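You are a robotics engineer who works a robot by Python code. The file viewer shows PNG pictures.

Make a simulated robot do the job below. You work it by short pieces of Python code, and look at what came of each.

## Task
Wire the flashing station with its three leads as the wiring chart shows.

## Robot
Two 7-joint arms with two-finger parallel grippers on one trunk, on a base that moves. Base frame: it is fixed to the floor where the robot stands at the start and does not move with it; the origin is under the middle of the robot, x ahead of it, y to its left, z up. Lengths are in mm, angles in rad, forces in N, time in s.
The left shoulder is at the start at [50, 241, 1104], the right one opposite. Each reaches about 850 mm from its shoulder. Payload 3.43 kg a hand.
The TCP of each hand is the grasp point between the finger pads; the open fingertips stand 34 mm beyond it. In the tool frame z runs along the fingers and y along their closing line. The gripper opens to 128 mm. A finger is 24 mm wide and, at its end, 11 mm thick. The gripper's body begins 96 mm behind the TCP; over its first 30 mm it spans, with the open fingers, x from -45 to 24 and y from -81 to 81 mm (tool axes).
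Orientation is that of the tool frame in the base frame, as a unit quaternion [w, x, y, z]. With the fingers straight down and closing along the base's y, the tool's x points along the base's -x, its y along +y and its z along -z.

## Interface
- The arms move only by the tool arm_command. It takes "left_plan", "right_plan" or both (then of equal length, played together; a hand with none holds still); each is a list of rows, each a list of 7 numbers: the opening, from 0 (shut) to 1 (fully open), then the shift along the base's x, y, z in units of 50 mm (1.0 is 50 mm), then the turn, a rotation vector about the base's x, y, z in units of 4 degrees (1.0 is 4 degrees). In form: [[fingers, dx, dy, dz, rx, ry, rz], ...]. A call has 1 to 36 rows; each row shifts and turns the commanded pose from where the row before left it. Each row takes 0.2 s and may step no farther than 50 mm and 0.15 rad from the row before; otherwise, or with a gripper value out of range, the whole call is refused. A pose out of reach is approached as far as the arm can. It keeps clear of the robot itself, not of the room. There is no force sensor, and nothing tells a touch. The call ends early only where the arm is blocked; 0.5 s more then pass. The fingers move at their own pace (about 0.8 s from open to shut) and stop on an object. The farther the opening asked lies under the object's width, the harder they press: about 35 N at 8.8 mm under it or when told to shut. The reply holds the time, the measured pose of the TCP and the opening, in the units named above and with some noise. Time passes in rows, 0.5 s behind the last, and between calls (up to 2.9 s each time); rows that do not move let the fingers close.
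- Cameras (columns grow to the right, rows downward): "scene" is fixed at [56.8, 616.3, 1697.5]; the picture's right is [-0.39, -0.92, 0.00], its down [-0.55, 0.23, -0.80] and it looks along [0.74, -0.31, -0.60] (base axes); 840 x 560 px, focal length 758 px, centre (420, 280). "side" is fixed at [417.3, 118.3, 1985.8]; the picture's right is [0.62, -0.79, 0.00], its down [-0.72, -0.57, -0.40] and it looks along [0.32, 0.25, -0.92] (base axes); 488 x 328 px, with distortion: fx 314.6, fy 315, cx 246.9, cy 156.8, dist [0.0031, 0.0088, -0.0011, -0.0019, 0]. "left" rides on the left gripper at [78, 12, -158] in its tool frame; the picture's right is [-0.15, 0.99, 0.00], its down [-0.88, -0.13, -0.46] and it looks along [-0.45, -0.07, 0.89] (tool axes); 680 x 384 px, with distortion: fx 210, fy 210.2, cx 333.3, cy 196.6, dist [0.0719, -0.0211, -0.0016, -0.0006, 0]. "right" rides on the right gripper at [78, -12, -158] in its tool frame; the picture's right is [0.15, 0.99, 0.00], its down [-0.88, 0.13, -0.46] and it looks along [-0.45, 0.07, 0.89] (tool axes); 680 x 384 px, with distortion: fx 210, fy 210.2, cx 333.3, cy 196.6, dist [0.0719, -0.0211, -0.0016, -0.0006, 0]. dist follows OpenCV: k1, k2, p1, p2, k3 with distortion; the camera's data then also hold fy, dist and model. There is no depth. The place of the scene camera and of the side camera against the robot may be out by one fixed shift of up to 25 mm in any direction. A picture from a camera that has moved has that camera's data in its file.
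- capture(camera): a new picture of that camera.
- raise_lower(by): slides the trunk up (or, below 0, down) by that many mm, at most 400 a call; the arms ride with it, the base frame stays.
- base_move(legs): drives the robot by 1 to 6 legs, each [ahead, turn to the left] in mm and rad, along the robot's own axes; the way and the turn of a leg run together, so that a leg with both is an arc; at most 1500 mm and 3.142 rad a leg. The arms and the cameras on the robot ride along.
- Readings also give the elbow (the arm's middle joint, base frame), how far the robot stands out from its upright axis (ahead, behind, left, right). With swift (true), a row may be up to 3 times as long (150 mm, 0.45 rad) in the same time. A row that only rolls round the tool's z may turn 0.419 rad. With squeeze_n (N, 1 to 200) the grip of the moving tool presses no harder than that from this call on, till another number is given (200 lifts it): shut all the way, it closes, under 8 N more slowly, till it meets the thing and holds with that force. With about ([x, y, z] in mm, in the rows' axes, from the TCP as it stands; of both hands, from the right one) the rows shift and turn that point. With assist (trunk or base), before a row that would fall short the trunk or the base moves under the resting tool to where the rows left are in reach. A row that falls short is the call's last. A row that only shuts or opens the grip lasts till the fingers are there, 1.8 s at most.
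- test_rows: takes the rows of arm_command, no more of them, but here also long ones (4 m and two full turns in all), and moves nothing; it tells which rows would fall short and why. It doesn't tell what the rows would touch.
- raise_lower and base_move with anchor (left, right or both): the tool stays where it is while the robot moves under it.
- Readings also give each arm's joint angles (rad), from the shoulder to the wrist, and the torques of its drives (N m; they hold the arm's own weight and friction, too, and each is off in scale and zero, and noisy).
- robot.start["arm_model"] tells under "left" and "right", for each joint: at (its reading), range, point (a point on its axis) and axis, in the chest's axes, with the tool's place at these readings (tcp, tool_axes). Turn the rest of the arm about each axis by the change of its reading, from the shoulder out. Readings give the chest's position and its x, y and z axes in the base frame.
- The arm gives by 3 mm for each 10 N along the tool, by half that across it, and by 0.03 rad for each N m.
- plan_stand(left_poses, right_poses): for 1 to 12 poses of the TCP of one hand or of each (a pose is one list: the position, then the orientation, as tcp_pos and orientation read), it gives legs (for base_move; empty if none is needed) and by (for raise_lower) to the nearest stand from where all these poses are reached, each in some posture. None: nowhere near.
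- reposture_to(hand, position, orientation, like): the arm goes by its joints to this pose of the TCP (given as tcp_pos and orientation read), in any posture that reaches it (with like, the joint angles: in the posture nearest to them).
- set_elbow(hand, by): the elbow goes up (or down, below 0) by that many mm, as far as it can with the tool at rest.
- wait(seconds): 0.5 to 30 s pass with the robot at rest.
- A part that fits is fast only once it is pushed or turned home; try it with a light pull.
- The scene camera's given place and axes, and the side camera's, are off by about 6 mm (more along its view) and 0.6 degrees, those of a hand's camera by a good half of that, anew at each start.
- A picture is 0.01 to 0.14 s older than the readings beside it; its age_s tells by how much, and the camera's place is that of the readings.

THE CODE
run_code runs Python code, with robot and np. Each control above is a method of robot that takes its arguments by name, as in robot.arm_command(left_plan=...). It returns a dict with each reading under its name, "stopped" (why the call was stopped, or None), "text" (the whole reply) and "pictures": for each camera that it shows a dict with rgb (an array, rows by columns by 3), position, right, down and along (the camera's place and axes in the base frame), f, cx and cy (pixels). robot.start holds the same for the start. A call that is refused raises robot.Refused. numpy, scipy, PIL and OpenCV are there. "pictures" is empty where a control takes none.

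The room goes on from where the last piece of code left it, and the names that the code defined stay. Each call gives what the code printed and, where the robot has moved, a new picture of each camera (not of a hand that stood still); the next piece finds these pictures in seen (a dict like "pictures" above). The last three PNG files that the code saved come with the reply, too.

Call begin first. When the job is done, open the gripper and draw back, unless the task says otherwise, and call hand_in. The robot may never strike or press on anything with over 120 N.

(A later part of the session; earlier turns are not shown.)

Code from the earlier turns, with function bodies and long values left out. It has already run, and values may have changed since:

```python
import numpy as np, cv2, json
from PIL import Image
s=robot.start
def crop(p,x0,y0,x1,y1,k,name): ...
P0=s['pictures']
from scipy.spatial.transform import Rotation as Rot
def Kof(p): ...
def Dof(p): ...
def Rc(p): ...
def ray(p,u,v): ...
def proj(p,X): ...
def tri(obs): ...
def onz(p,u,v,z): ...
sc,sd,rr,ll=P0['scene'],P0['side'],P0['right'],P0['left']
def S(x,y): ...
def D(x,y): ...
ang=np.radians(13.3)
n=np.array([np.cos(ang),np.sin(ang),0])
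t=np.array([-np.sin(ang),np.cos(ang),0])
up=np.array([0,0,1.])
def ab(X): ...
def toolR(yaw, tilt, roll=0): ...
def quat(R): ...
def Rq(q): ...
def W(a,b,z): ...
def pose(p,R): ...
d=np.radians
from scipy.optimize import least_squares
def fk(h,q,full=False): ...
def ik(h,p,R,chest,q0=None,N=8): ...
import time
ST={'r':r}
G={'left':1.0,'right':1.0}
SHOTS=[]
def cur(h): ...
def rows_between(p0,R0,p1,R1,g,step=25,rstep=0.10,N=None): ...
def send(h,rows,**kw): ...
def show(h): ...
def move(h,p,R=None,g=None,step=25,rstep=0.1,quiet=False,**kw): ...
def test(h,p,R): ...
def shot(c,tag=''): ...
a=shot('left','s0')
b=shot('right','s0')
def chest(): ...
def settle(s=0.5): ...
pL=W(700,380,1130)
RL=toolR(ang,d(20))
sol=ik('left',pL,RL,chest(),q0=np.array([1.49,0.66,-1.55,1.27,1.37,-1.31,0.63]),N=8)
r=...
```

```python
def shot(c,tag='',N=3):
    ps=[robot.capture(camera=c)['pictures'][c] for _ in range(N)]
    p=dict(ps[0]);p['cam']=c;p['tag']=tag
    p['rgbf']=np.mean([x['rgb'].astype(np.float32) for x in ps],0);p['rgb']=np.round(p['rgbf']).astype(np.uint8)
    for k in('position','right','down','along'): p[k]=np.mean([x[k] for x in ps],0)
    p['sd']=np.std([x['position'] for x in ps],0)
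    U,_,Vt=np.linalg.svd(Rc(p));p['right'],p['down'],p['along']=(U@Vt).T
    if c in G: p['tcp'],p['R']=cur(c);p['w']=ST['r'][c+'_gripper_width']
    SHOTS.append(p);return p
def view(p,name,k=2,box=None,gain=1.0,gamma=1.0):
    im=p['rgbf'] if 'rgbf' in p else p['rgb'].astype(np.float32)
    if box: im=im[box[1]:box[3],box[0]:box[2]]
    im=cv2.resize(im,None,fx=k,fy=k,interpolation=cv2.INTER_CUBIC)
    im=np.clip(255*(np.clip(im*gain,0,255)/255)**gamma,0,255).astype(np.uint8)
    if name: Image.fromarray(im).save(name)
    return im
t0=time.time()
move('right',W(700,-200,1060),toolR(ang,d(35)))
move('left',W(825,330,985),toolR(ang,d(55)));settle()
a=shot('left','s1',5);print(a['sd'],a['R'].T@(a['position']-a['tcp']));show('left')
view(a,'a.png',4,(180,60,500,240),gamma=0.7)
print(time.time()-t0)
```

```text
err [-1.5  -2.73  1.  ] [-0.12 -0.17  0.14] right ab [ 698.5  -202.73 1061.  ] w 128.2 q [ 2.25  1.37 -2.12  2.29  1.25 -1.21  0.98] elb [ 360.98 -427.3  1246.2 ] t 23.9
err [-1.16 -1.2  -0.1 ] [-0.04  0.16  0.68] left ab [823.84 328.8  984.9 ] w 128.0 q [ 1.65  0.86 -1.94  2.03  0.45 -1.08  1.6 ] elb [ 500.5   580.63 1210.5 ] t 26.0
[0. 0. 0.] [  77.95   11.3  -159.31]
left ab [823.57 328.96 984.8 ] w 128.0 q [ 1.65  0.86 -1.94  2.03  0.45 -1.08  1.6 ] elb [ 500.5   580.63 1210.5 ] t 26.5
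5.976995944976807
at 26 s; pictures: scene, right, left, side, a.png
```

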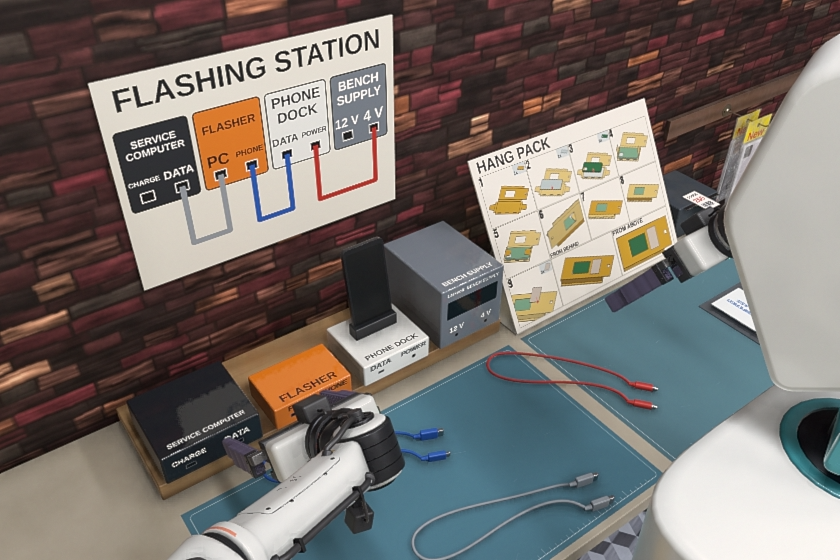

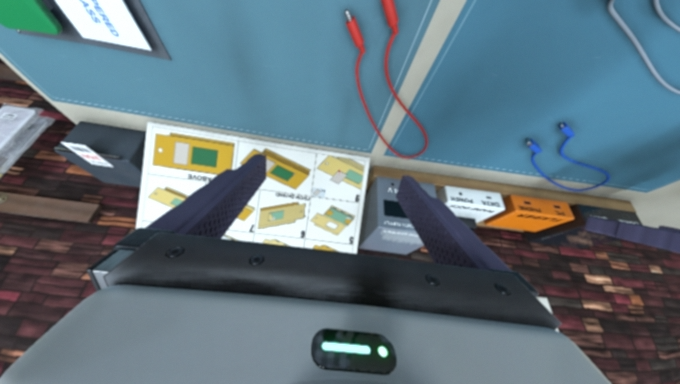

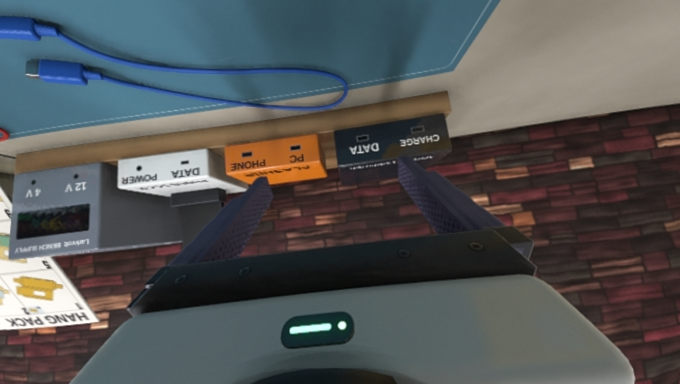

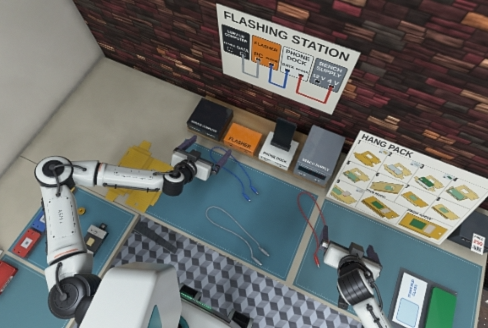

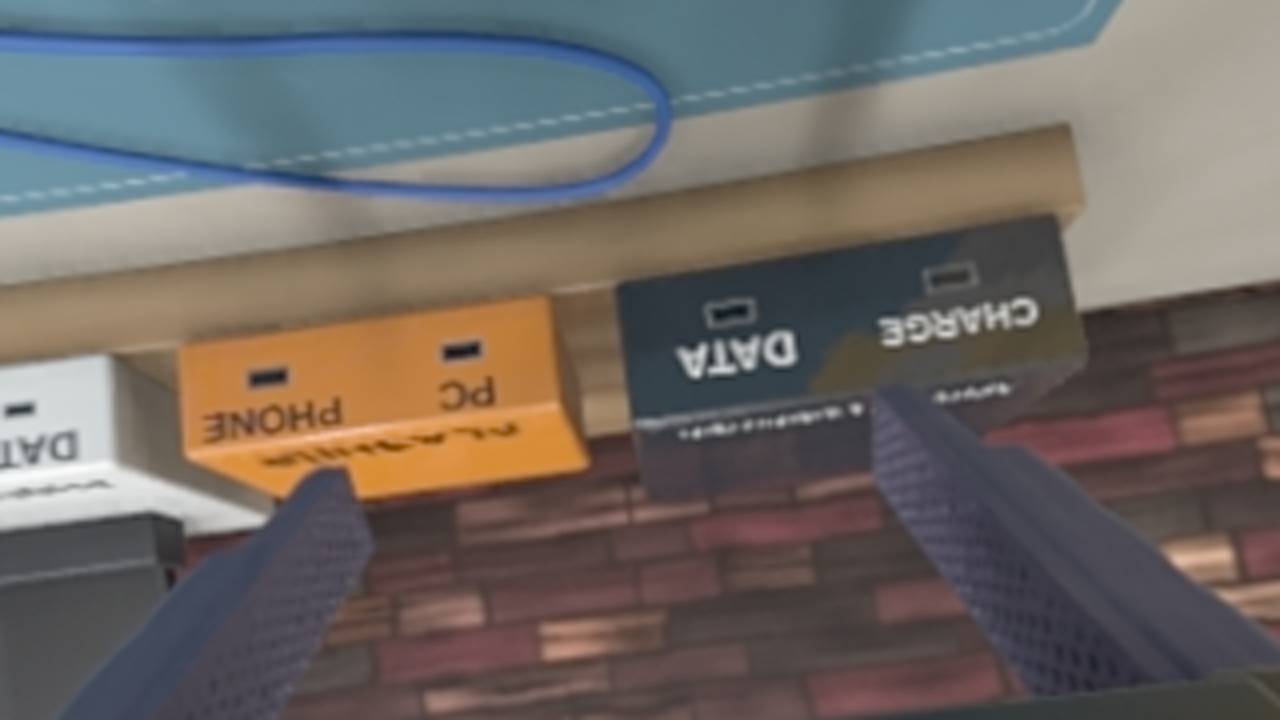

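```python
MNT={}
for h in('left','right'):
    sg=1 if h=='left' else -1
    p=P0[h];R0=Rq(s[h+'_orientation']);print(R0.T@Rc(p))
    MNT[h]=(np.array([78,12*sg,-158.]),R0.T@Rc(p))
def camtcp(p):
    c,M=MNT[p['cam']];R=Rc(p)@M.T;U,_,Vt=np.linalg.svd(R);R=U@Vt;return p['position']-R@c,R
for i in range(6):
    settle()
    for h in('left','right'):
        a=shot(h,'n',1);SHOTS.pop();pc,Rcam=camtcp(a);p,R=cur(h);cp,cR=chest();f=fk(h,ST['r'][h+'_joint angles'])
        print(h,ab(p),ab(pc),ab(cR@f[0]+cp),np.degrees(Rot.from_matrix(Rcam@R.T).as_rotvec()))
x=[robot.capture(camera='left')['pictures']['left']['rgb'].astype(float) for _ in range(2)];print(np.std(x[0]-x[1]))
```

```text
[[-0.15 -0.88 -0.45]
 [ 0.99 -0.13 -0.07]
 [ 0.   -0.45  0.89]]
[[ 0.14 -0.88 -0.45]
 [ 0.99  0.13  0.06]
 [ 0.   -0.46  0.89]]
left [823.59 329.06 984.9 ] [822.6  328.06 986.09] [824.63 328.57 984.1 ] [-0.1  -0.15 -0.08]
right [ 697.99 -203.12 1061.  ] [ 698.76 -202.41 1059.24] [ 699.05 -204.3  1058.77] [-0.12  0.01  0.15]
left [823.61 329.16 985.  ] [822.61 328.08 986.09] [824.63 328.57 984.1 ] [-0.09 -0.15 -0.07]
right [ 697.56 -203.22 1061.7 ] [ 698.77 -202.41 1059.26] [ 699.05 -204.3  1058.77] [-0.12  0.01  0.14]
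left [823.61 329.16 984.9 ] [822.6  328.08 986.08] [824.63 328.57 984.1 ] [-0.09 -0.14 -0.07]
right [ 697.56 -203.22 1061.7 ] [ 698.78 -202.4  1059.27] [ 699.05 -204.3  1058.77] [-0.12  0.    0.15]
left [823.59 329.06 984.9 ] [822.6  328.06 986.07] [824.57 327.53 984.1 ] [-0.1  -0.14 -0.08]
right [ 697.56 -203.22 1061.7 ] [ 698.77 -202.4  1059.26] [ 699.05 -204.3  1058.77] [-0.12  0.01  0.15]
left [823.59 329.06 984.9 ] [822.58 327.96 986.08] [824.57 327.53 984.1 ] [-0.09 -0.14 -0.08]
right [ 697.56 -203.22 1061.7 ] [ 698.77 -202.41 1059.26] [ 699.05 -204.3  1058.77] [-0.12  0.01  0.14]
left [823.59 329.06 984.9 ] [822.6  328.06 986.08] [824.57 327.53 984.1 ] [-0.09 -0.14 -0.08]
right [ 697.56 -203.22 1061.7 ] [ 698.77 -202.41 1059.26] [ 699.05 -204.3  1058.77] [-0.12  0.01  0.14]
1.6277216430755581
at 30 s; pictures: scene, side
```

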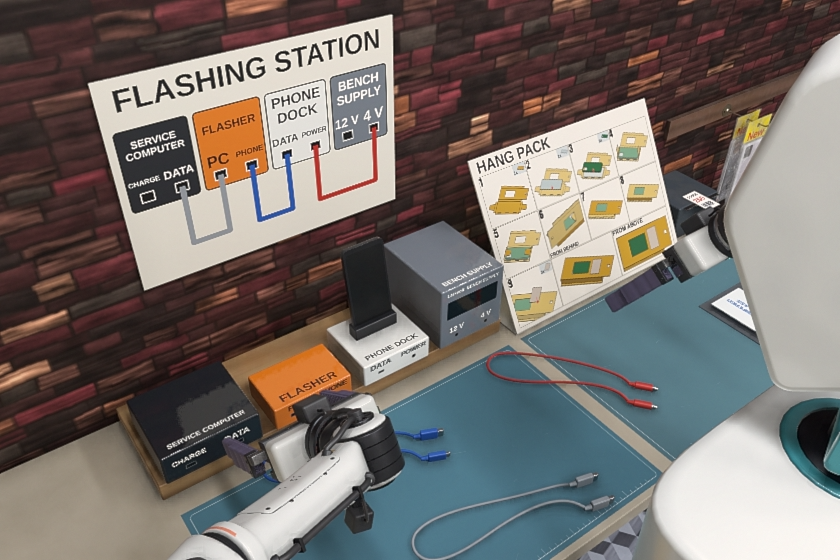

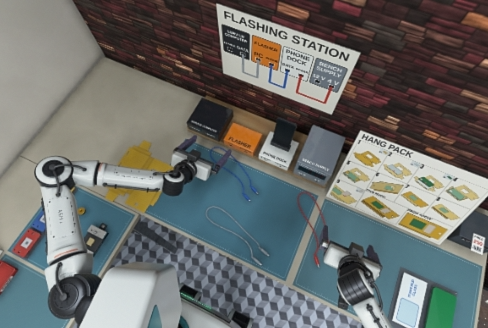

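```python
def tp(h):
    p=dict(robot.capture(camera=h)['pictures'][h]);p['cam']=h;return camtcp(p)
def rep(h,p,R):
    pc,Rr=tp(h);p1,R1=cur(h)
    print(h,'cam-derived',ab(pc),'err',ab(pc-p),np.degrees(Rot.from_matrix(Rr@R.T).as_rotvec()),'read err',ab(p1-p),'q',np.array(ST['r'][h+'_joint angles']))
CMD={}
for h in G: CMD[h]=tp(h)
def go(h,p,R=None,g=None,step=25,rstep=0.1,wait=0.5,quiet=False,**kw):
    p0,R0=CMD[h];R=R0 if R is None else R;g=G[h] if g is None else g
    r=send(h,rows_between(p0,R0,p,R,g,step,rstep),**kw);CMD[h]=(np.array(p,float),R)
    if wait: settle(wait)
    if not quiet: rep(h,p,R)
    return r
ims=[]
for (a_,b_,z_,yaw,tilt) in [(820,200,1000,0,55),(810,200,985,0,20),(830,330,990,0,15),(810,330,975,-30,40),(800,220,985,-30,40),(810,300,990,25,45)]:
    go('left',W(a_,b_,z_),toolR(ang+d(yaw),d(tilt)))
    ims.append(shot('left','sv',4))
def sheet(ps,name,cols=2,k=1,box=None,gamma=0.8):
    L=[view(p,None,k,box,gamma=gamma) for p in ps]
    while len(L)%cols: L.append(L[0]*0)
    Image.fromarray(np.vstack([np.hstack(L[i:i+cols]) for i in range(0,len(L),cols)])).save(name)
sheet(ims,'a.png')
```

```text
left cam-derived [ 823.46  201.17 1000.16] err [3.46 1.17 0.16] [ 0.32  0.02 -0.31] read err [ 3.73  0.99 -0.2 ] q [ 1.59  0.48 -1.84  1.91  0.5  -1.31  1.69]
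left cam-derived [811.82 202.01 985.2 ] err [1.82 2.01 0.2 ] [-0.26 -0.3  -0.19] read err [ 0.65  1.31 -0.4 ] q [ 1.63  0.4  -1.67  1.52  1.31 -1.35  1.15]
left cam-derived [830.32 329.42 987.97] err [ 0.32 -0.58 -2.03] [ 0.2  -0.07 -0.45] read err [ 0.32  0.14 -3.1 ] q [ 1.65  0.64 -1.65  1.45  1.45 -1.36  0.81]
left cam-derived [810.56 329.62 976.34] err [ 0.56 -0.38  1.34] [-0.12 -0.23 -0.25] read err [ 3.64 -0.85  0.4 ] q [ 1.47  1.02 -1.61  1.84  1.22 -0.8   0.41]
left cam-derived [801.41 218.76 989.86] err [ 1.41 -1.24  4.86] [-0.06 -0.19 -0.2 ] read err [0.14 0.75 2.8 ] q [ 1.5   0.76 -1.6   1.89  1.03 -0.95  0.76]
left cam-derived [810.39 301.41 991.04] err [0.39 1.41 1.04] [ 0.31 -0.   -0.31] read err [0.54 0.8  0.5 ] q [ 1.41  0.58 -1.56  1.85  0.64 -1.64  1.68]
at 43 s; pictures: scene, left, side, a.png
```

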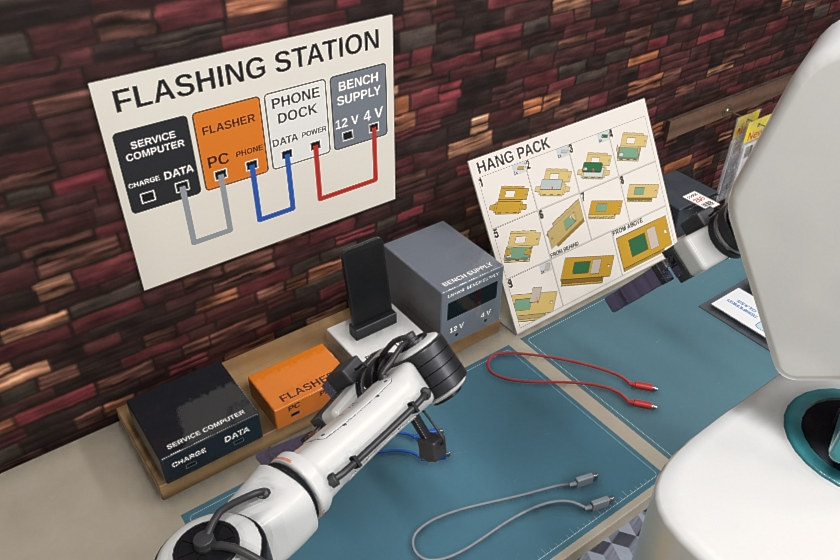

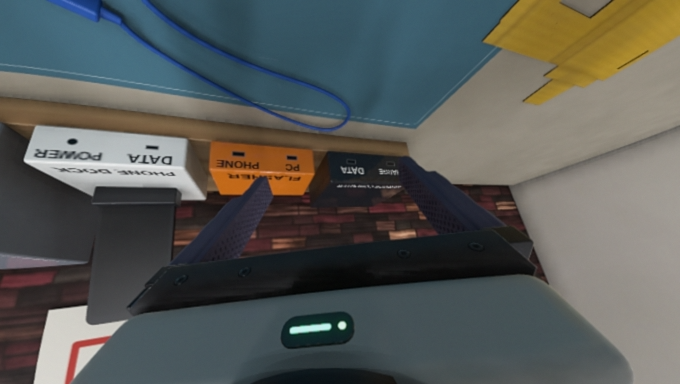

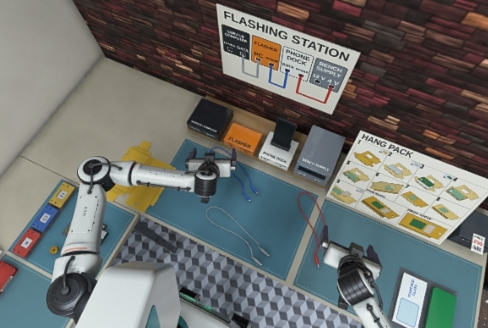

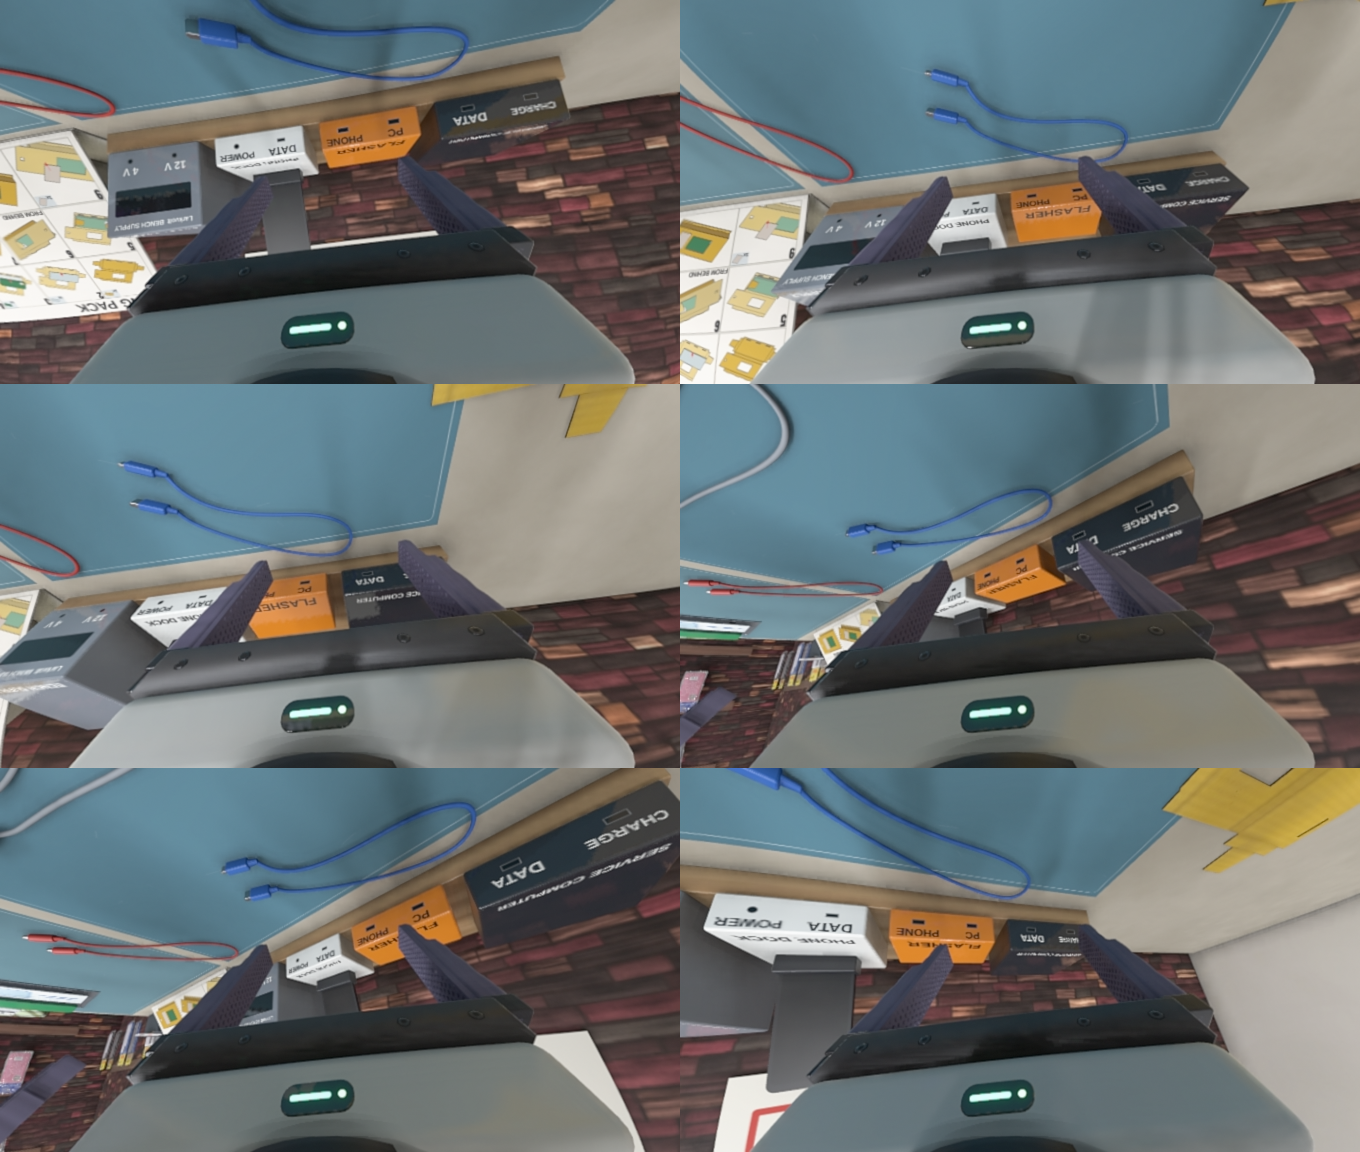

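```python
s1=[p for p in SHOTS if p['tag']=='s1'][0];sv=[p for p in SHOTS if p['tag']=='sv']
PT={}
PT['CHG']=tri([(s1,417,129),(sv[0],530.5,96.5),(sv[4],619,49),(sv[5],391,163)])
PT['CDATA']=tri([(s1,362,138),(sv[0],468,108),(sv[4],511,96),(sv[5],351,162)])
PT['PC']=tri([(s1,295,147),(sv[0],394,121),(sv[4],417,138),(sv[5],292,158)])
PT['PHONE']=tri([(s1,247,154),(sv[0],343,129),(sv[4],370,161),(sv[5],239,153)])
PT['DDATA']=tri([(s1,185,162),(sv[0],279,139),(sv[5],152,147)])
PT['POWER']=tri([(s1,139,168),(sv[0],236,146),(sv[5],72,141)])
PT['12V']=tri([(s1,76,176),(sv[0],175,155)])
PT['4V']=tri([(s1,34,181),(sv[0],129,161)])
for k,v in PT.items(): print(k,ab(v[0]),v[1])
def rect(p,O,eu,ev,su,sv_,res):
    U,V=np.meshgrid(np.arange(su[0],su[1],res),np.arange(sv_[0],sv_[1],res))
    X=O+U[...,None]*eu+V[...,None]*ev
    uv=proj(p,X.reshape(-1,3)).reshape(U.shape+(2,)).astype(np.float32)
    im=p['rgbf'] if 'rgbf' in p else p['rgb'].astype(np.float32)
    return cv2.remap(im,uv[...,0],uv[...,1],cv2.INTER_CUBIC)
def sv8(im,name,gamma=0.8): Image.fromarray((255*(np.clip(im,0,255)/255)**gamma).astype(np.uint8)).save(name)
A0=np.mean([ab(v[0])[0] for v in PT.values()])
sv8(np.vstack([rect(p,W(A0,0,0),-t,-up,(-490,100),(-945,-870),0.4) for p in [s1]+sv]),'a.png')
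```

```text
CHG [900.97 434.19 907.77] [0.7, 1.7, 1.9, 3.0]
CDATA [900.13 366.85 908.69] [1.0, 1.2, 1.6, 1.9]
PC [898.8  281.98 908.91] [1.7, 1.3, 2.4, 2.2]
PHONE [899.97 219.67 908.52] [1.5, 1.1, 3.4, 2.8]
DDATA [906.87 136.41 904.77] [0.7, 1.9, 2.3]
POWER [903.33  79.58 906.93] [0.4, 1.1, 1.3]
12V [903.35  -2.54 907.64] [0.3, 0.3]
4V [910.2  -71.3  903.86] [0.4, 0.4]
at 43 s; pictures: a.png
```

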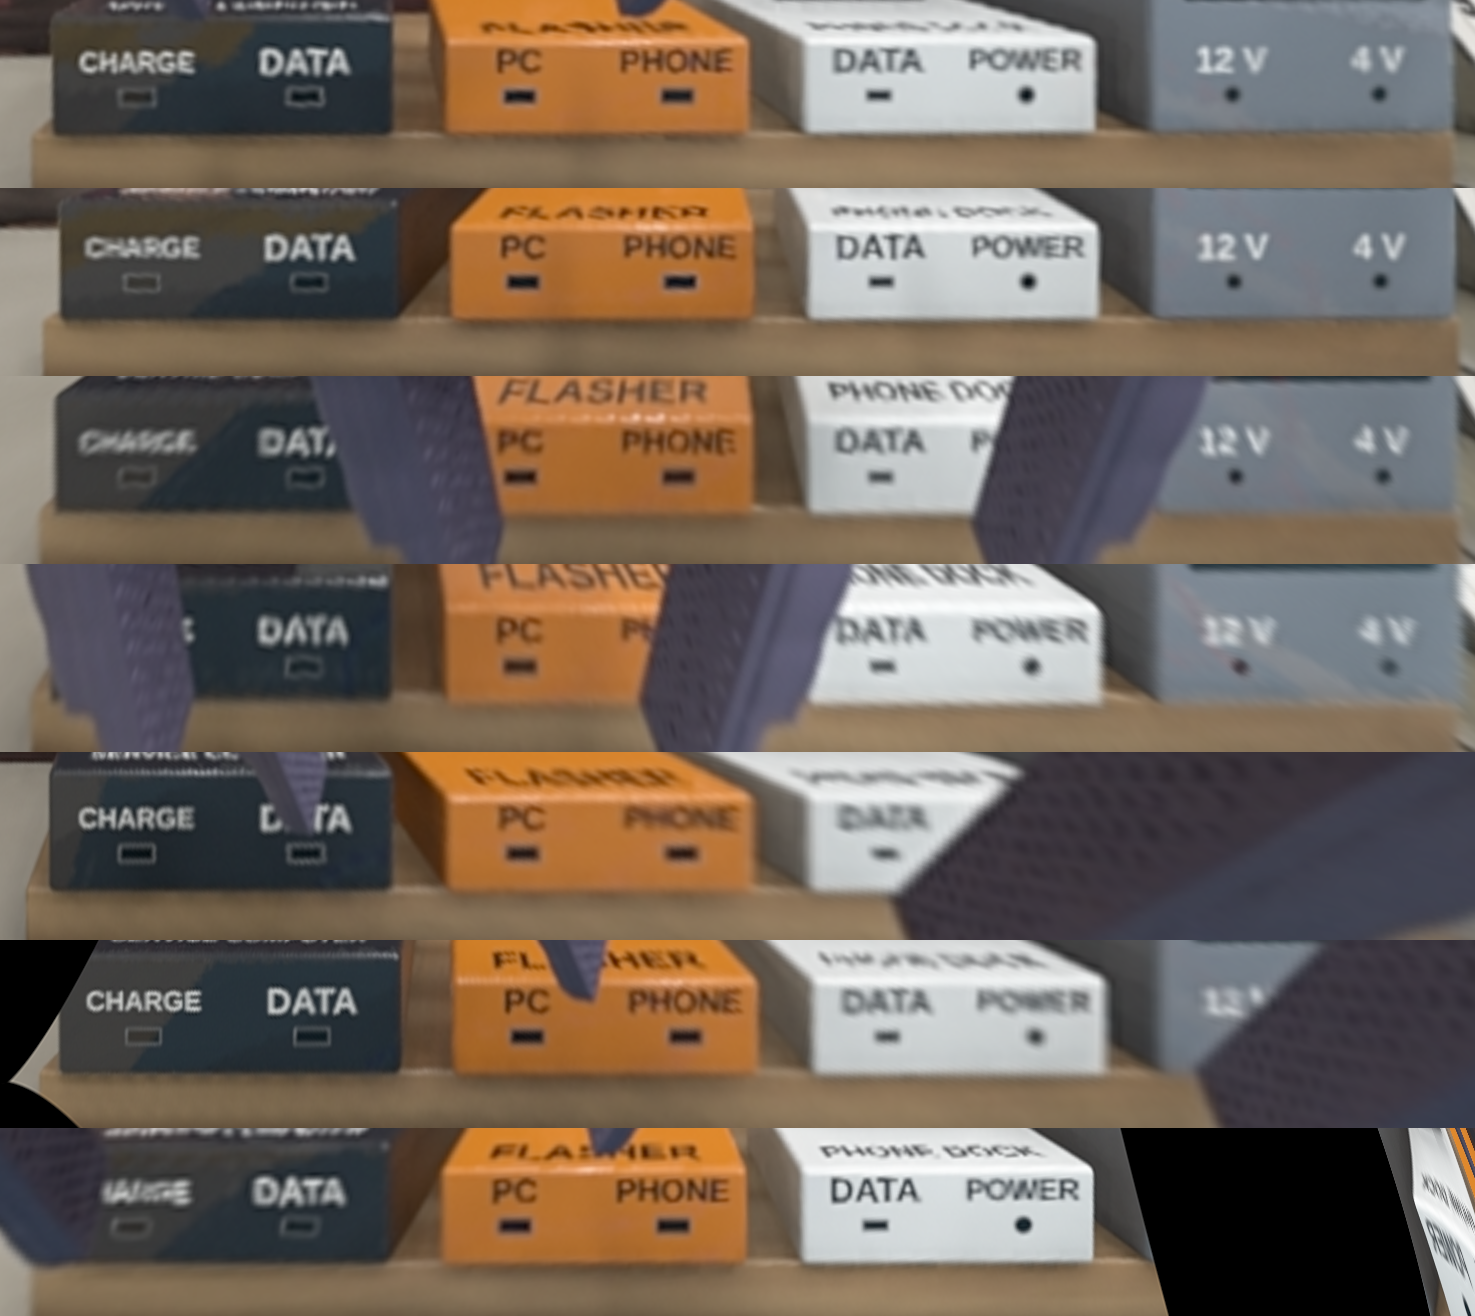

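```python
from scipy.optimize import minimize
from scipy.ndimage import map_coordinates
def gray(p):
    if 'g' not in p: p['g']=(p['rgbf'] if 'rgbf' in p else p['rgb'].astype(np.float32))@np.array([.4,.45,.15],np.float32)
    return p['g']
def samp(p,X):
    uv=proj(p,X.reshape(-1,3));return map_coordinates(gray(p),[uv[:,1],uv[:,0]],order=3,mode='nearest').reshape(X.shape[:-1])
def symc(p,X0,hw=9.5,hh=5.5,sr=5):
    res=0.2;U,V=np.meshgrid(np.arange(-hw-sr,hw+sr+.01,res),np.arange(-hh-sr,hh+sr+.01,res))
    I=samp(p,X0+U[...,None]*t+V[...,None]*up);nw=int(round(hw/res));nh=int(round(hh/res));ns=int(round(sr/res))
    cy,cx=I.shape[0]//2,I.shape[1]//2;Sx=np.full((2*ns+1,2*ns+1),-1e9)
    for j in range(-ns+1,ns):
        for i in range(-ns+1,ns):
            w=I[cy+j-nh:cy+j+nh+1:2,cx+i-nw:cx+i+nw+1:2] if nh%1==0 else None
            w2=I[cy+j-nh:cy+j+nh+1,cx+i-nw:cx+i+nw+1][::-1,::-1][::2,::2]
            w=w-w.mean();w2=w2-w2.mean();Sx[j+ns,i+ns]=(w*w2).sum()/np.sqrt((w*w).sum()*(w2*w2).sum()+1e-9)
    j,i=np.unravel_index(Sx.argmax(),Sx.shape);sc_=Sx[j,i]
    def pk(a,b,c): return 0 if min(a,c)<-2 else 0.5*(a-c)/(a-2*b+c)
    di=pk(Sx[j,i-1],sc_,Sx[j,i+1]);dj=pk(Sx[j-1,i],sc_,Sx[j+1,i])
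    X=X0+t*(U[0,cx]+(i-ns+di)*res)+up*(V[cy,0]+(j-ns+dj)*res)
    return proj(p,X)[0],sc_,X
PB={'CHG':434.5,'CDATA':367,'PC':282,'PHONE':219,'DDATA':138,'POWER':79,'12V':-3,'4V':-62}
VIS=[list(PB),list(PB),['CDATA','PHONE','DDATA','12V','4V'],['CDATA','PC','DDATA','POWER','12V'],['CHG','PC','PHONE','DDATA'],['CHG','CDATA','PC','PHONE','DDATA','POWER'],['CHG','CDATA','PC','PHONE','DDATA','POWER']]
OBS=[]
for p,vis in zip([s1]+sv,VIS):
    line=''
    for k in vis:
        hw={'POWER':6,'12V':6,'4V':6,'DDATA':8}.get(k,9.6)
        uv,q,X=symc(p,W(A0,PB[k],906),hw=hw,hh=5.6)
        line+=f'{k} {ab(X)[1]:.1f} {X[2]:.1f} {q:.2f} | '
        if q>0.75: OBS.append((p,k,uv))
    print(line)
```

```text
CHG 435.4 906.3 0.76 | CDATA 368.2 906.6 0.95 | PC 282.3 906.6 0.99 | PHONE 219.2 906.8 1.00 | DDATA 138.6 907.0 1.00 | POWER 79.6 907.2 1.00 | 12V -2.9 907.4 0.99 | 4V -61.5 907.6 1.00 | 
CHG 433.5 907.3 0.87 | CDATA 366.5 907.5 0.87 | PC 280.9 907.5 0.99 | PHONE 218.1 907.5 0.99 | DDATA 137.6 907.6 1.00 | POWER 78.9 907.7 1.00 | 12V -3.4 907.6 0.98 | 4V -62.1 907.9 0.99 | 
CDATA 368.1 904.6 0.90 | PHONE 218.8 904.8 1.00 | DDATA 137.9 904.8 0.99 | 12V -4.1 905.0 0.99 | 4V -63.1 905.1 0.99 | 
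CDATA 368.7 904.0 0.70 | PC 282.2 904.2 1.00 | DDATA 137.1 904.2 0.99 | POWER 77.5 904.1 0.99 | 12V -6.0 904.0 0.97 | 
CHG 435.5 904.6 0.97 | PC 281.1 904.5 0.99 | PHONE 217.5 904.5 1.00 | DDATA 136.0 904.4 1.00 | 
CHG 432.8 906.6 0.69 | CDATA 365.4 906.6 0.95 | PC 279.2 906.4 0.99 | PHONE 216.1 906.5 0.98 | DDATA 135.2 906.5 0.99 | POWER 75.9 906.4 0.99 | 
CHG 437.6 905.4 0.77 | CDATA 370.2 905.8 0.91 | PC 284.2 906.0 0.99 | PHONE 220.9 906.0 0.99 | DDATA 140.0 906.2 1.00 | POWER 80.8 906.4 1.00 |
at 43 s; pictures: none, as the robot has not moved
```

```python
def corr(p,m):
    # m: shift (tool axes) and rotvec (camera axes)
    q=dict(p);pc,R=camtcp(p);q['position']=p['position']+R@m[:3]
    M=Rc(p)@Rot.from_rotvec(m[3:6]).as_matrix();q['right'],q['down'],q['along']=M.T;return q
keys=list(PB)
def portX(x,k): return W(x[0]+x[1]*(x[3+keys.index(k)]-200)/1000,x[3+keys.index(k)],x[2])
def fit(OBS,useread=False,pose_sig=None):
    views=[];[views.append(o[0]) for o in OBS if not any(o[0] is v for v in views)]
    def f(x):
        m=x[11:17];out=[m[:3]/3*0.15,m[3:]/0.006*0.15];cams=[]
        for i,p in enumerate(views):
            q=p
            if useread:
                q=dict(p);c,M=MNT[p['cam']];q['position']=p['tcp']+p['R']@c;q['right'],q['down'],q['along']=(p['R']@M).T
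            q=corr(q,m)
            if pose_sig:
                e=x[17+6*i:23+6*i];q['position']=q['position']+e[:3];q['right'],q['down'],q['along']=(Rot.from_rotvec(e[3:]).as_matrix()@Rc(q)).T
                out+= [e[:3]/pose_sig*0.15,e[3:]/(pose_sig/500)*0.15]
            cams.append(q)
        rs=[proj(cams[[o[0] is v for v in views].index(True)],portX(x,o[1]))[0]-o[2] for o in OBS]
        return np.concatenate(rs+out)
    x0=np.r_[A0,0,906,list(PB.values()),np.zeros(6),np.zeros(6*len(views) if pose_sig else 0)]
    r=least_squares(f,x0,x_scale='jac');e=r.fun[:2*len(OBS)]
    print('rms',np.sqrt(np.mean(e**2)),'ports',r.x[:11],'mount',r.x[11:14],np.degrees(r.x[14:17]))
    if pose_sig: print(r.x[17:].reshape(-1,6)*[1,1,1,57.3,57.3,57.3])
    return r
r1=fit(OBS);print(r1.fun[:2*len(OBS)].reshape(-1,2).T);r2=fit(OBS,True);r3=fit(OBS,False,1.5);r4=fit(OBS,True,1.5)
```

```text
rms 0.35073580526208537 ports [900.87  -2.1  907.51 437.94 369.26 282.12 218.49 137.01  77.48  -5.61 -64.5 ] mount [ 1.91 -1.64 -5.88] [0.04 0.36 0.06]
[[ 0.9   0.5   0.4   0.45  0.28  0.15 -0.03 -0.07  0.24 -0.08 -0.01  0.07  0.14  0.09  0.04  0.18 -0.72 -0.47 -0.44 -0.34 -0.2   0.02  0.31  0.29  0.32 -0.43
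  -0.27 -0.06  0.03 -0.17  0.05  0.17  0.18  0.2   0.06 -0.21 -0.37 -0.25 -0.32 -0.39]
 [ 0.46  0.33  0.36  0.19  0.06 -0.05 -0.15 -0.24  0.05 -0.04 -0.03 -0.06 -0.13 -0.18 -0.14 -0.34 -0.43 -0.29 -0.12  0.01  0.04 -0.27 -0.05  0.11  0.32  0.92
   0.75  0.64  0.62 -0.95 -0.65 -0.62 -0.52 -0.42  0.45  0.22  0.17  0.2   0.08 -0.02]]
rms 0.39865275722340693 ports [903.37  -4.45 908.02 438.26 370.63 282.91 218.52 135.97  75.38  -8.6  -69.03] mount [ 1.17  0.52 -7.02] [-0.3   0.03 -0.02]
rms 0.031162188676561006 ports [901.22   1.34 907.28 436.88 369.11 282.61 219.21 138.16  78.93  -3.81 -62.69] mount [ 1.42  0.05 -3.15] [-0.09  0.11  0.11]
[[-0.29  0.23  0.3   0.06  0.   -0.06]
 [-0.81  0.39 -0.22 -0.01  0.03 -0.02]
 [-0.17 -0.34  0.17  0.02  0.01  0.03]
 [ 0.5  -0.16 -0.3  -0.03 -0.02  0.06]
 [ 0.78 -0.39  0.42  0.   -0.04  0.01]
 [-0.61  1.19 -0.54 -0.    0.04  0.04]
 [ 0.6  -0.93  0.17  0.05 -0.01 -0.01]]
rms 0.032199101171932476 ports [902.82  -2.76 906.75 436.52 368.9  282.32 218.63 136.99  77.17  -6.59 -66.38] mount [ 0.66  0.34 -3.58] [-0.16 -0.06 -0.  ]
[[-0.2  -0.51  0.17 -0.05 -0.01 -0.05]
 [-1.1   0.48 -0.65  0.01  0.07 -0.03]
 [ 0.38  0.49  0.53  0.07 -0.03 -0.04]
 [ 0.29 -0.34 -0.1  -0.07 -0.02  0.  ]
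 [-0.97  0.05  0.05 -0.04  0.02  0.03]
 [ 1.26  0.27  0.25  0.02 -0.06  0.06]
 [ 0.35 -0.43 -0.26  0.03  0.01  0.01]]
at 43 s; pictures: none, as the robot has not moved
```

```python
MC={'left':r3.x[11:17].copy(),'right':np.zeros(6)}
PORT={k:portX(r3.x,k) for k in keys}
def adj(p,e):
    q=dict(p);q['position']=q['position']+e[:3];q['right'],q['down'],q['along']=(Rot.from_rotvec(e[3:]).as_matrix()@Rc(q)).T;return q
cv_=[adj(corr(p,MC['left']),r3.x[17+6*i:23+6*i]) for i,p in enumerate([s1]+sv)]
for nm,o in dict(matFL=[(0,452.5,70.5),(1,582,28),(2,540,125),(3,437,140),(4,490,42),(6,415,127)],matFR=[(1,108,123),(2,168,186)],wall=[(0,600,112)]).items():
    if len(o)>1: X,e=tri([(cv_[i],u,v) for i,u,v in o]);print(nm,ab(X),e)
print(ab(onz(cv_[0],600,112,850)),ab(onz(cv_[3],600,138,850)))
ims=[rect(cv_[i],W(0,0,z),-t,-n,(-460,-100),(-900,-700),0.6) for i,z in ((2,850),(3,850),(4,850),(5,850),(1,850),(0,850))]
sv8(np.vstack([np.hstack(ims[i:i+2]) for i in (0,2,4)]),'a.png')
```

```text
matFL [870.11 472.35 860.27] [1.2, 0.7, 3.2, 1.8, 1.5, 1.3]
matFR [862.51 -40.49 877.53] [3.8, 3.8]
[1100.92  862.79  850.  ] [918.85 705.43 850.  ]
at 43 s; pictures: a.png
```

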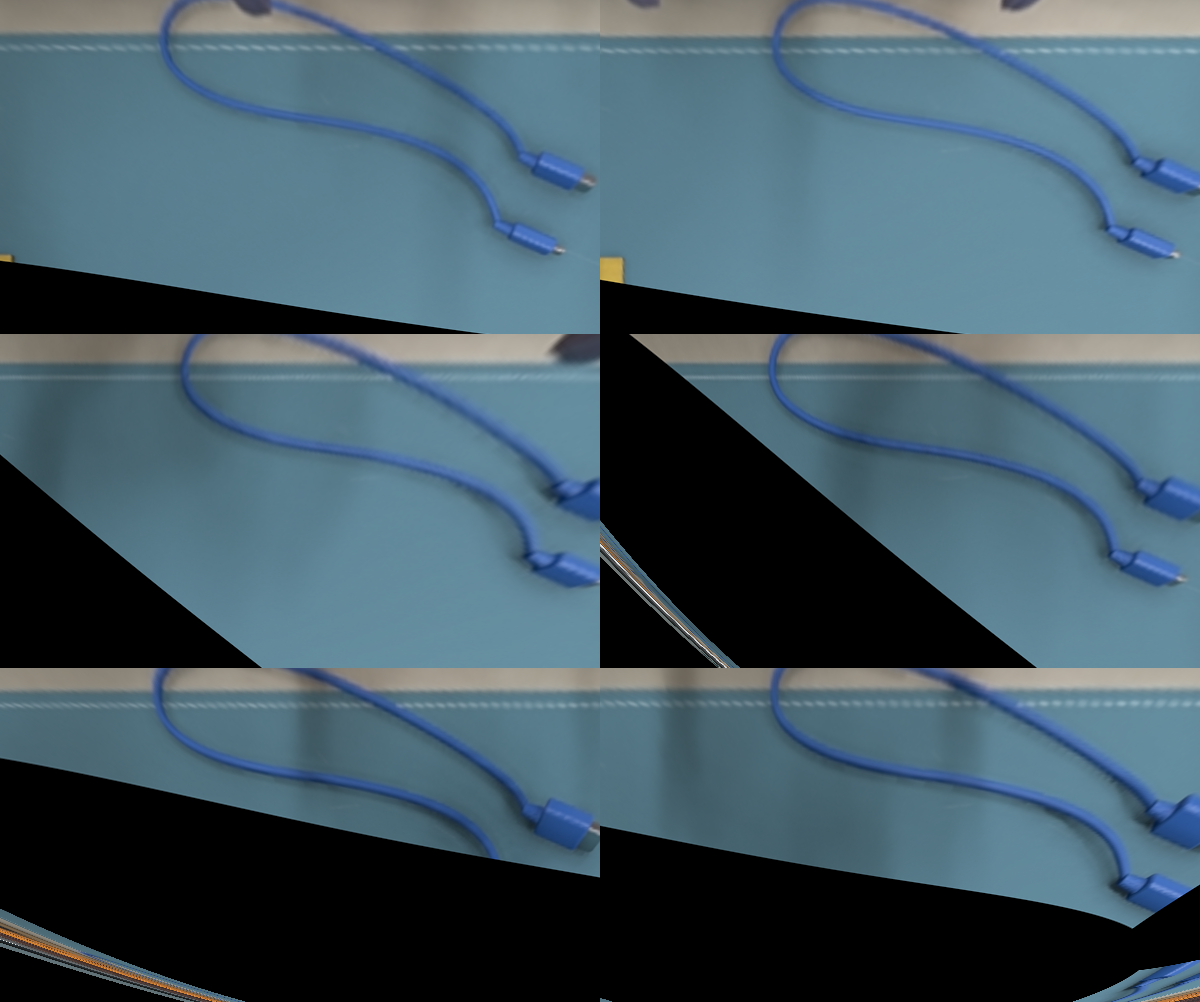

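```python
A=[];B=[]
for i,p in enumerate(cv_):
    vals=[]
    for z in (860,862):
        aa=np.arange(850,875,0.1);bb=np.r_[np.arange(60,220,1.)] if i not in(4,6) else np.arange(150,215,1.)
        X=aa[:,None,None]*n+bb[None,:,None]*t+z*up
        pr=samp(p,X).mean(1);pr=pr-cv2.GaussianBlur(pr[:,None],(0,0),25)[:,0]
        j=pr[:165].argmax();vals.append(aa[j])
    print(i,vals,ab(p['position']))
    A.append([1,-(vals[1]-vals[0])/2]);B.append(vals[0])
sol=np.linalg.lstsq(np.array(A),np.array(B),rcond=None)[0];print(sol[0],860+sol[1],np.array(A)@sol-B)
for u,v in [(470,59),(610,101)]: pass
print('wall',ab(onz(sc,0,467,860)),ab(onz(sc,118,408,860)), ab(onz(sc,250,470,860)))
test('left',W(850,325,1010),toolR(ang,d(88)))
```

```text
0 [np.float64(864.7000000000033), np.float64(861.9000000000027)] [ 644.78  338.51 1014.26]
1 [np.float64(864.9000000000034), np.float64(862.3000000000028)] [ 645.25  214.59 1027.22]
2 [np.float64(864.3000000000033), np.float64(862.8000000000029)] [ 681.38  214.89 1109.04]
3 [np.float64(864.0000000000032), np.float64(862.9000000000029)] [ 712.18  341.72 1122.57]
4 [np.float64(864.2000000000032), np.float64(862.2000000000028)] [ 675.02  422.5  1048.4 ]
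5 [np.float64(864.4000000000033), np.float64(862.4000000000028)] [ 664.83  313.3  1061.15]
6 [np.float64(864.5000000000033), np.float64(862.2000000000028)] [ 651.1   239.97 1048.48]
863.5000000000032 860.9090909090911 [ 0.07 -0.22 -0.12  0.    0.21  0.01  0.05]
wall [1089.13  653.24  860.  ] [1102.87  484.69  860.  ] [880.38 376.69 860.  ]
every row is in reach
at 43 s; pictures: scene, side
```

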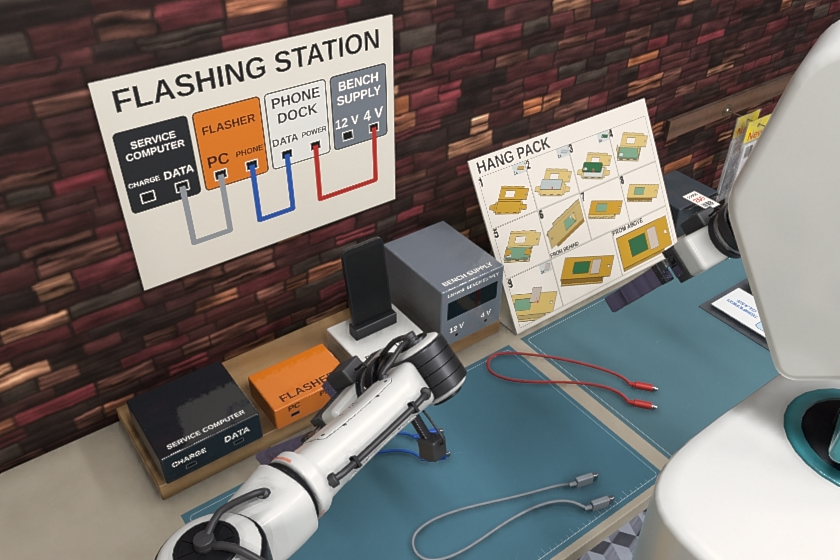

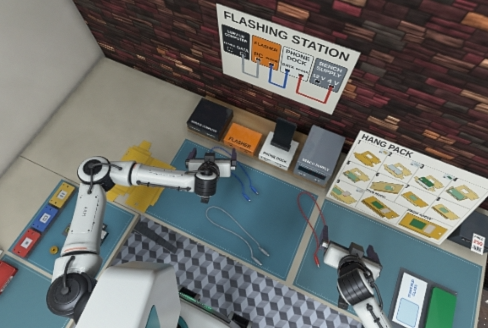

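```python
ZT=861.0
go('left',W(830,315,1015),toolR(ang,d(60)),g=0.2)
go('left',W(900,315,1005),toolR(ang,d(88)))
a=shot('left','cu0',4);show('left');print(ab(a['position']))
```

```text
left cam-derived [ 830.74  315.3  1015.06] err [0.74 0.3  0.06] [ 0.23  0.   -0.09] read err [1.76 1.24 0.4 ] q [ 1.4   0.88 -1.61  2.05  0.34 -1.18  1.46]
left cam-derived [ 899.6   315.09 1005.27] err [-0.4   0.09  0.27] [ 0.38 -0.03 -0.32] read err [1.18 1.47 0.1 ] q [ 1.16  0.74 -1.65  1.72 -0.5  -1.05  1.89]
left ab [ 901.18  316.47 1005.1 ] w 25.1 q [ 1.16  0.74 -1.65  1.72 -0.5  -1.05  1.89] elb [ 504.94  553.79 1111.5 ] t 47.3
[739.19 328.46 932.6 ]
at 47 s; pictures: scene, left, side
```

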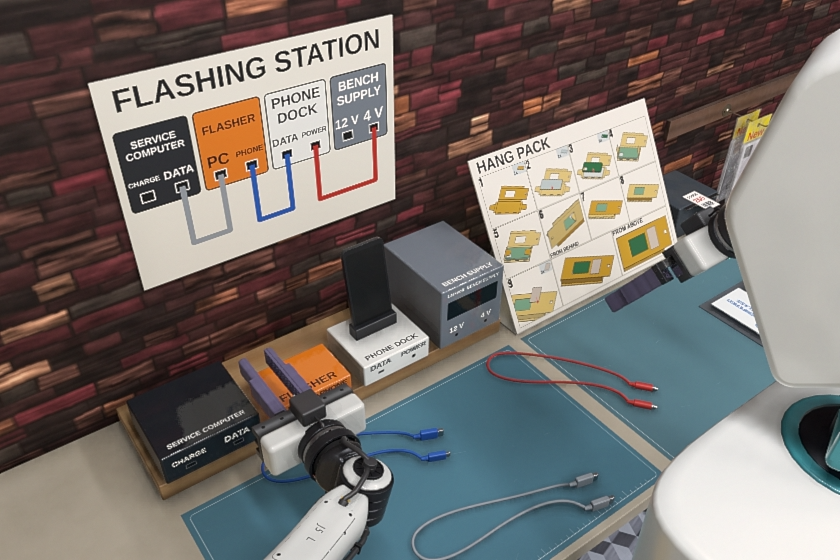

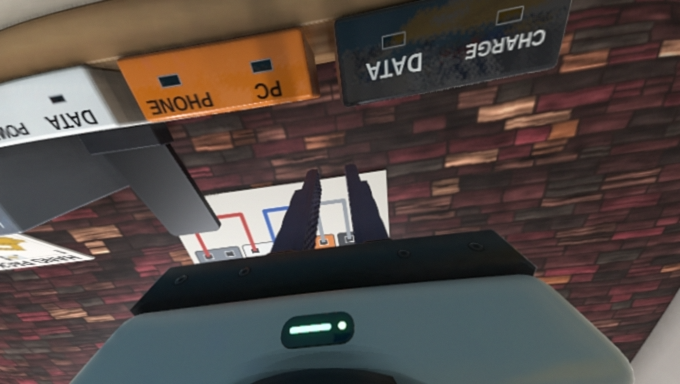

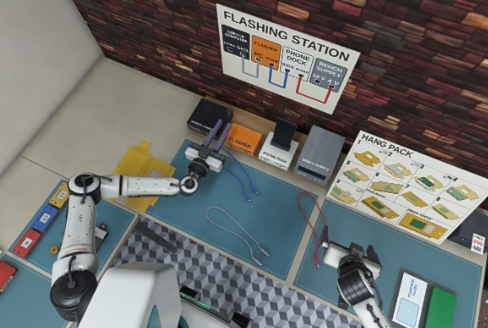

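```python
go('left',W(975,305,980),toolR(ang,d(80)))
b=shot('left','cu1',6);print(ab(b['position']))
ims=[]
for p in (a,b):
    q=corr(p,MC['left'])
    ims.append(np.hstack([rect(q,PORT[k],-t,-up,(-14,14),(-10,10),0.08) for k in ('CDATA','PC','PHONE','DDATA')]))
sv8(np.vstack(ims),'a.png',0.6)
```

```text
left cam-derived [973.51 305.11 979.8 ] err [-1.49  0.11 -0.2 ] [ 0.16  0.09 -0.14] read err [-0.88  1.01  0.2 ] q [ 1.23  0.57 -1.64  1.39 -0.27 -0.84  1.8 ]
[804.36 317.68 930.6 ]
at 49 s; pictures: scene, left, side, a.png
```

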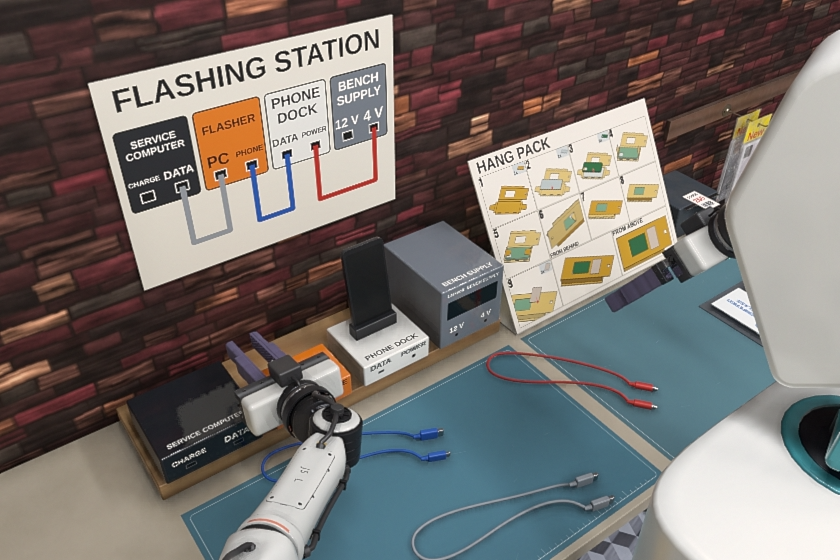

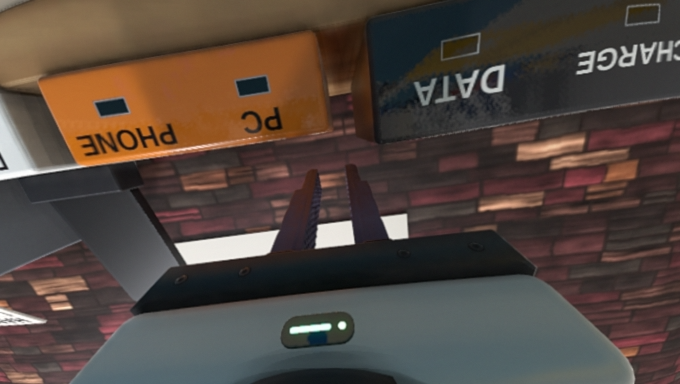

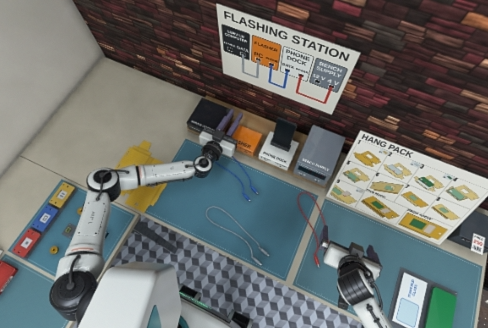

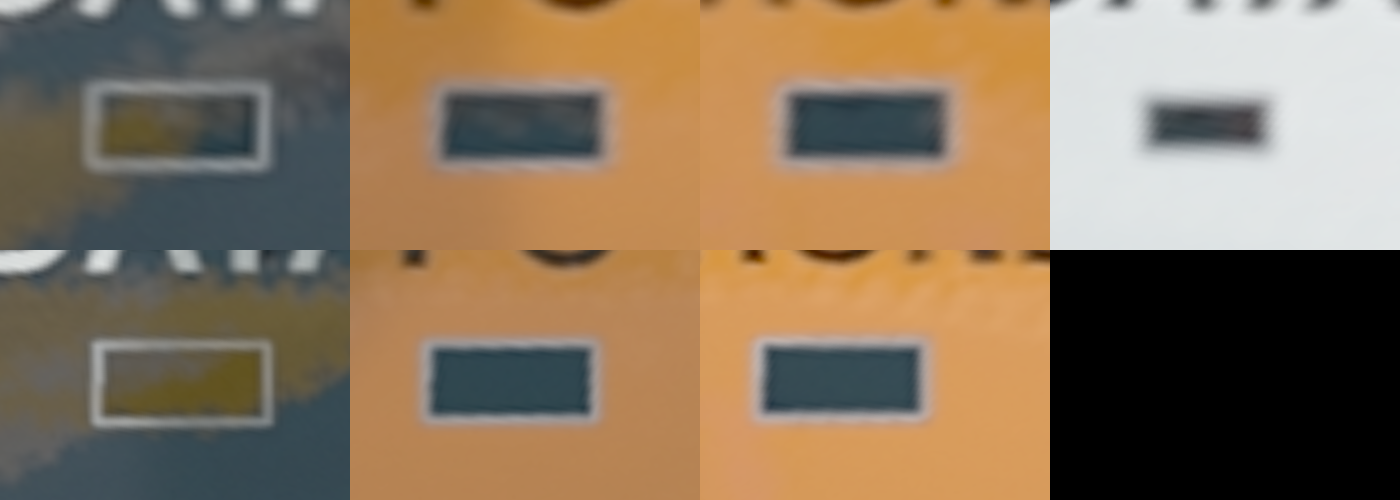

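```python
go('left',W(830,310,1010),toolR(ang,d(70)),quiet=True,wait=0)
ims=[]
for (a_,b_,z_,yaw,tilt) in [(800,130,945,0,30),(790,130,935,-55,15),(775,120,935,-115,15),(775,100,940,-115,45)]:
    go('left',W(a_,b_,z_),toolR(ang+d(yaw),d(tilt)),g=0.7)
    ims.append(shot('left','blue',4))
sheet(ims,'a.png')
```

```text
left cam-derived [802.89 130.13 946.28] err [2.89 0.13 1.28] [ 0.   -0.2  -0.27] read err [3.2  0.22 1.1 ] q [ 1.4   0.25 -1.53  1.56  0.89 -1.43  1.34]
left cam-derived [789.5  130.36 935.94] err [-0.5   0.36  0.94] [-0.06 -0.2  -0.36] read err [-0.69  1.45 -0.1 ] q [ 1.42  0.29 -1.48  1.34  1.4  -1.32  0.07]
left cam-derived [773.57 122.12 936.28] err [-1.43  2.12  1.28] [-0.31  0.01 -0.16] read err [ 1.61  1.19 -0.4 ] q [ 1.42  0.17 -1.44  1.05  1.63 -1.48 -1.16]
left cam-derived [773.79 102.26 940.71] err [-1.21  2.26  0.71] [-0.22 -0.16 -0.27] read err [ 0.53  1.41 -1.5 ] q [ 1.25  0.17 -1.18  0.79  1.9  -1.49 -1.5 ]
at 61 s; pictures: scene, left, side, a.png
```

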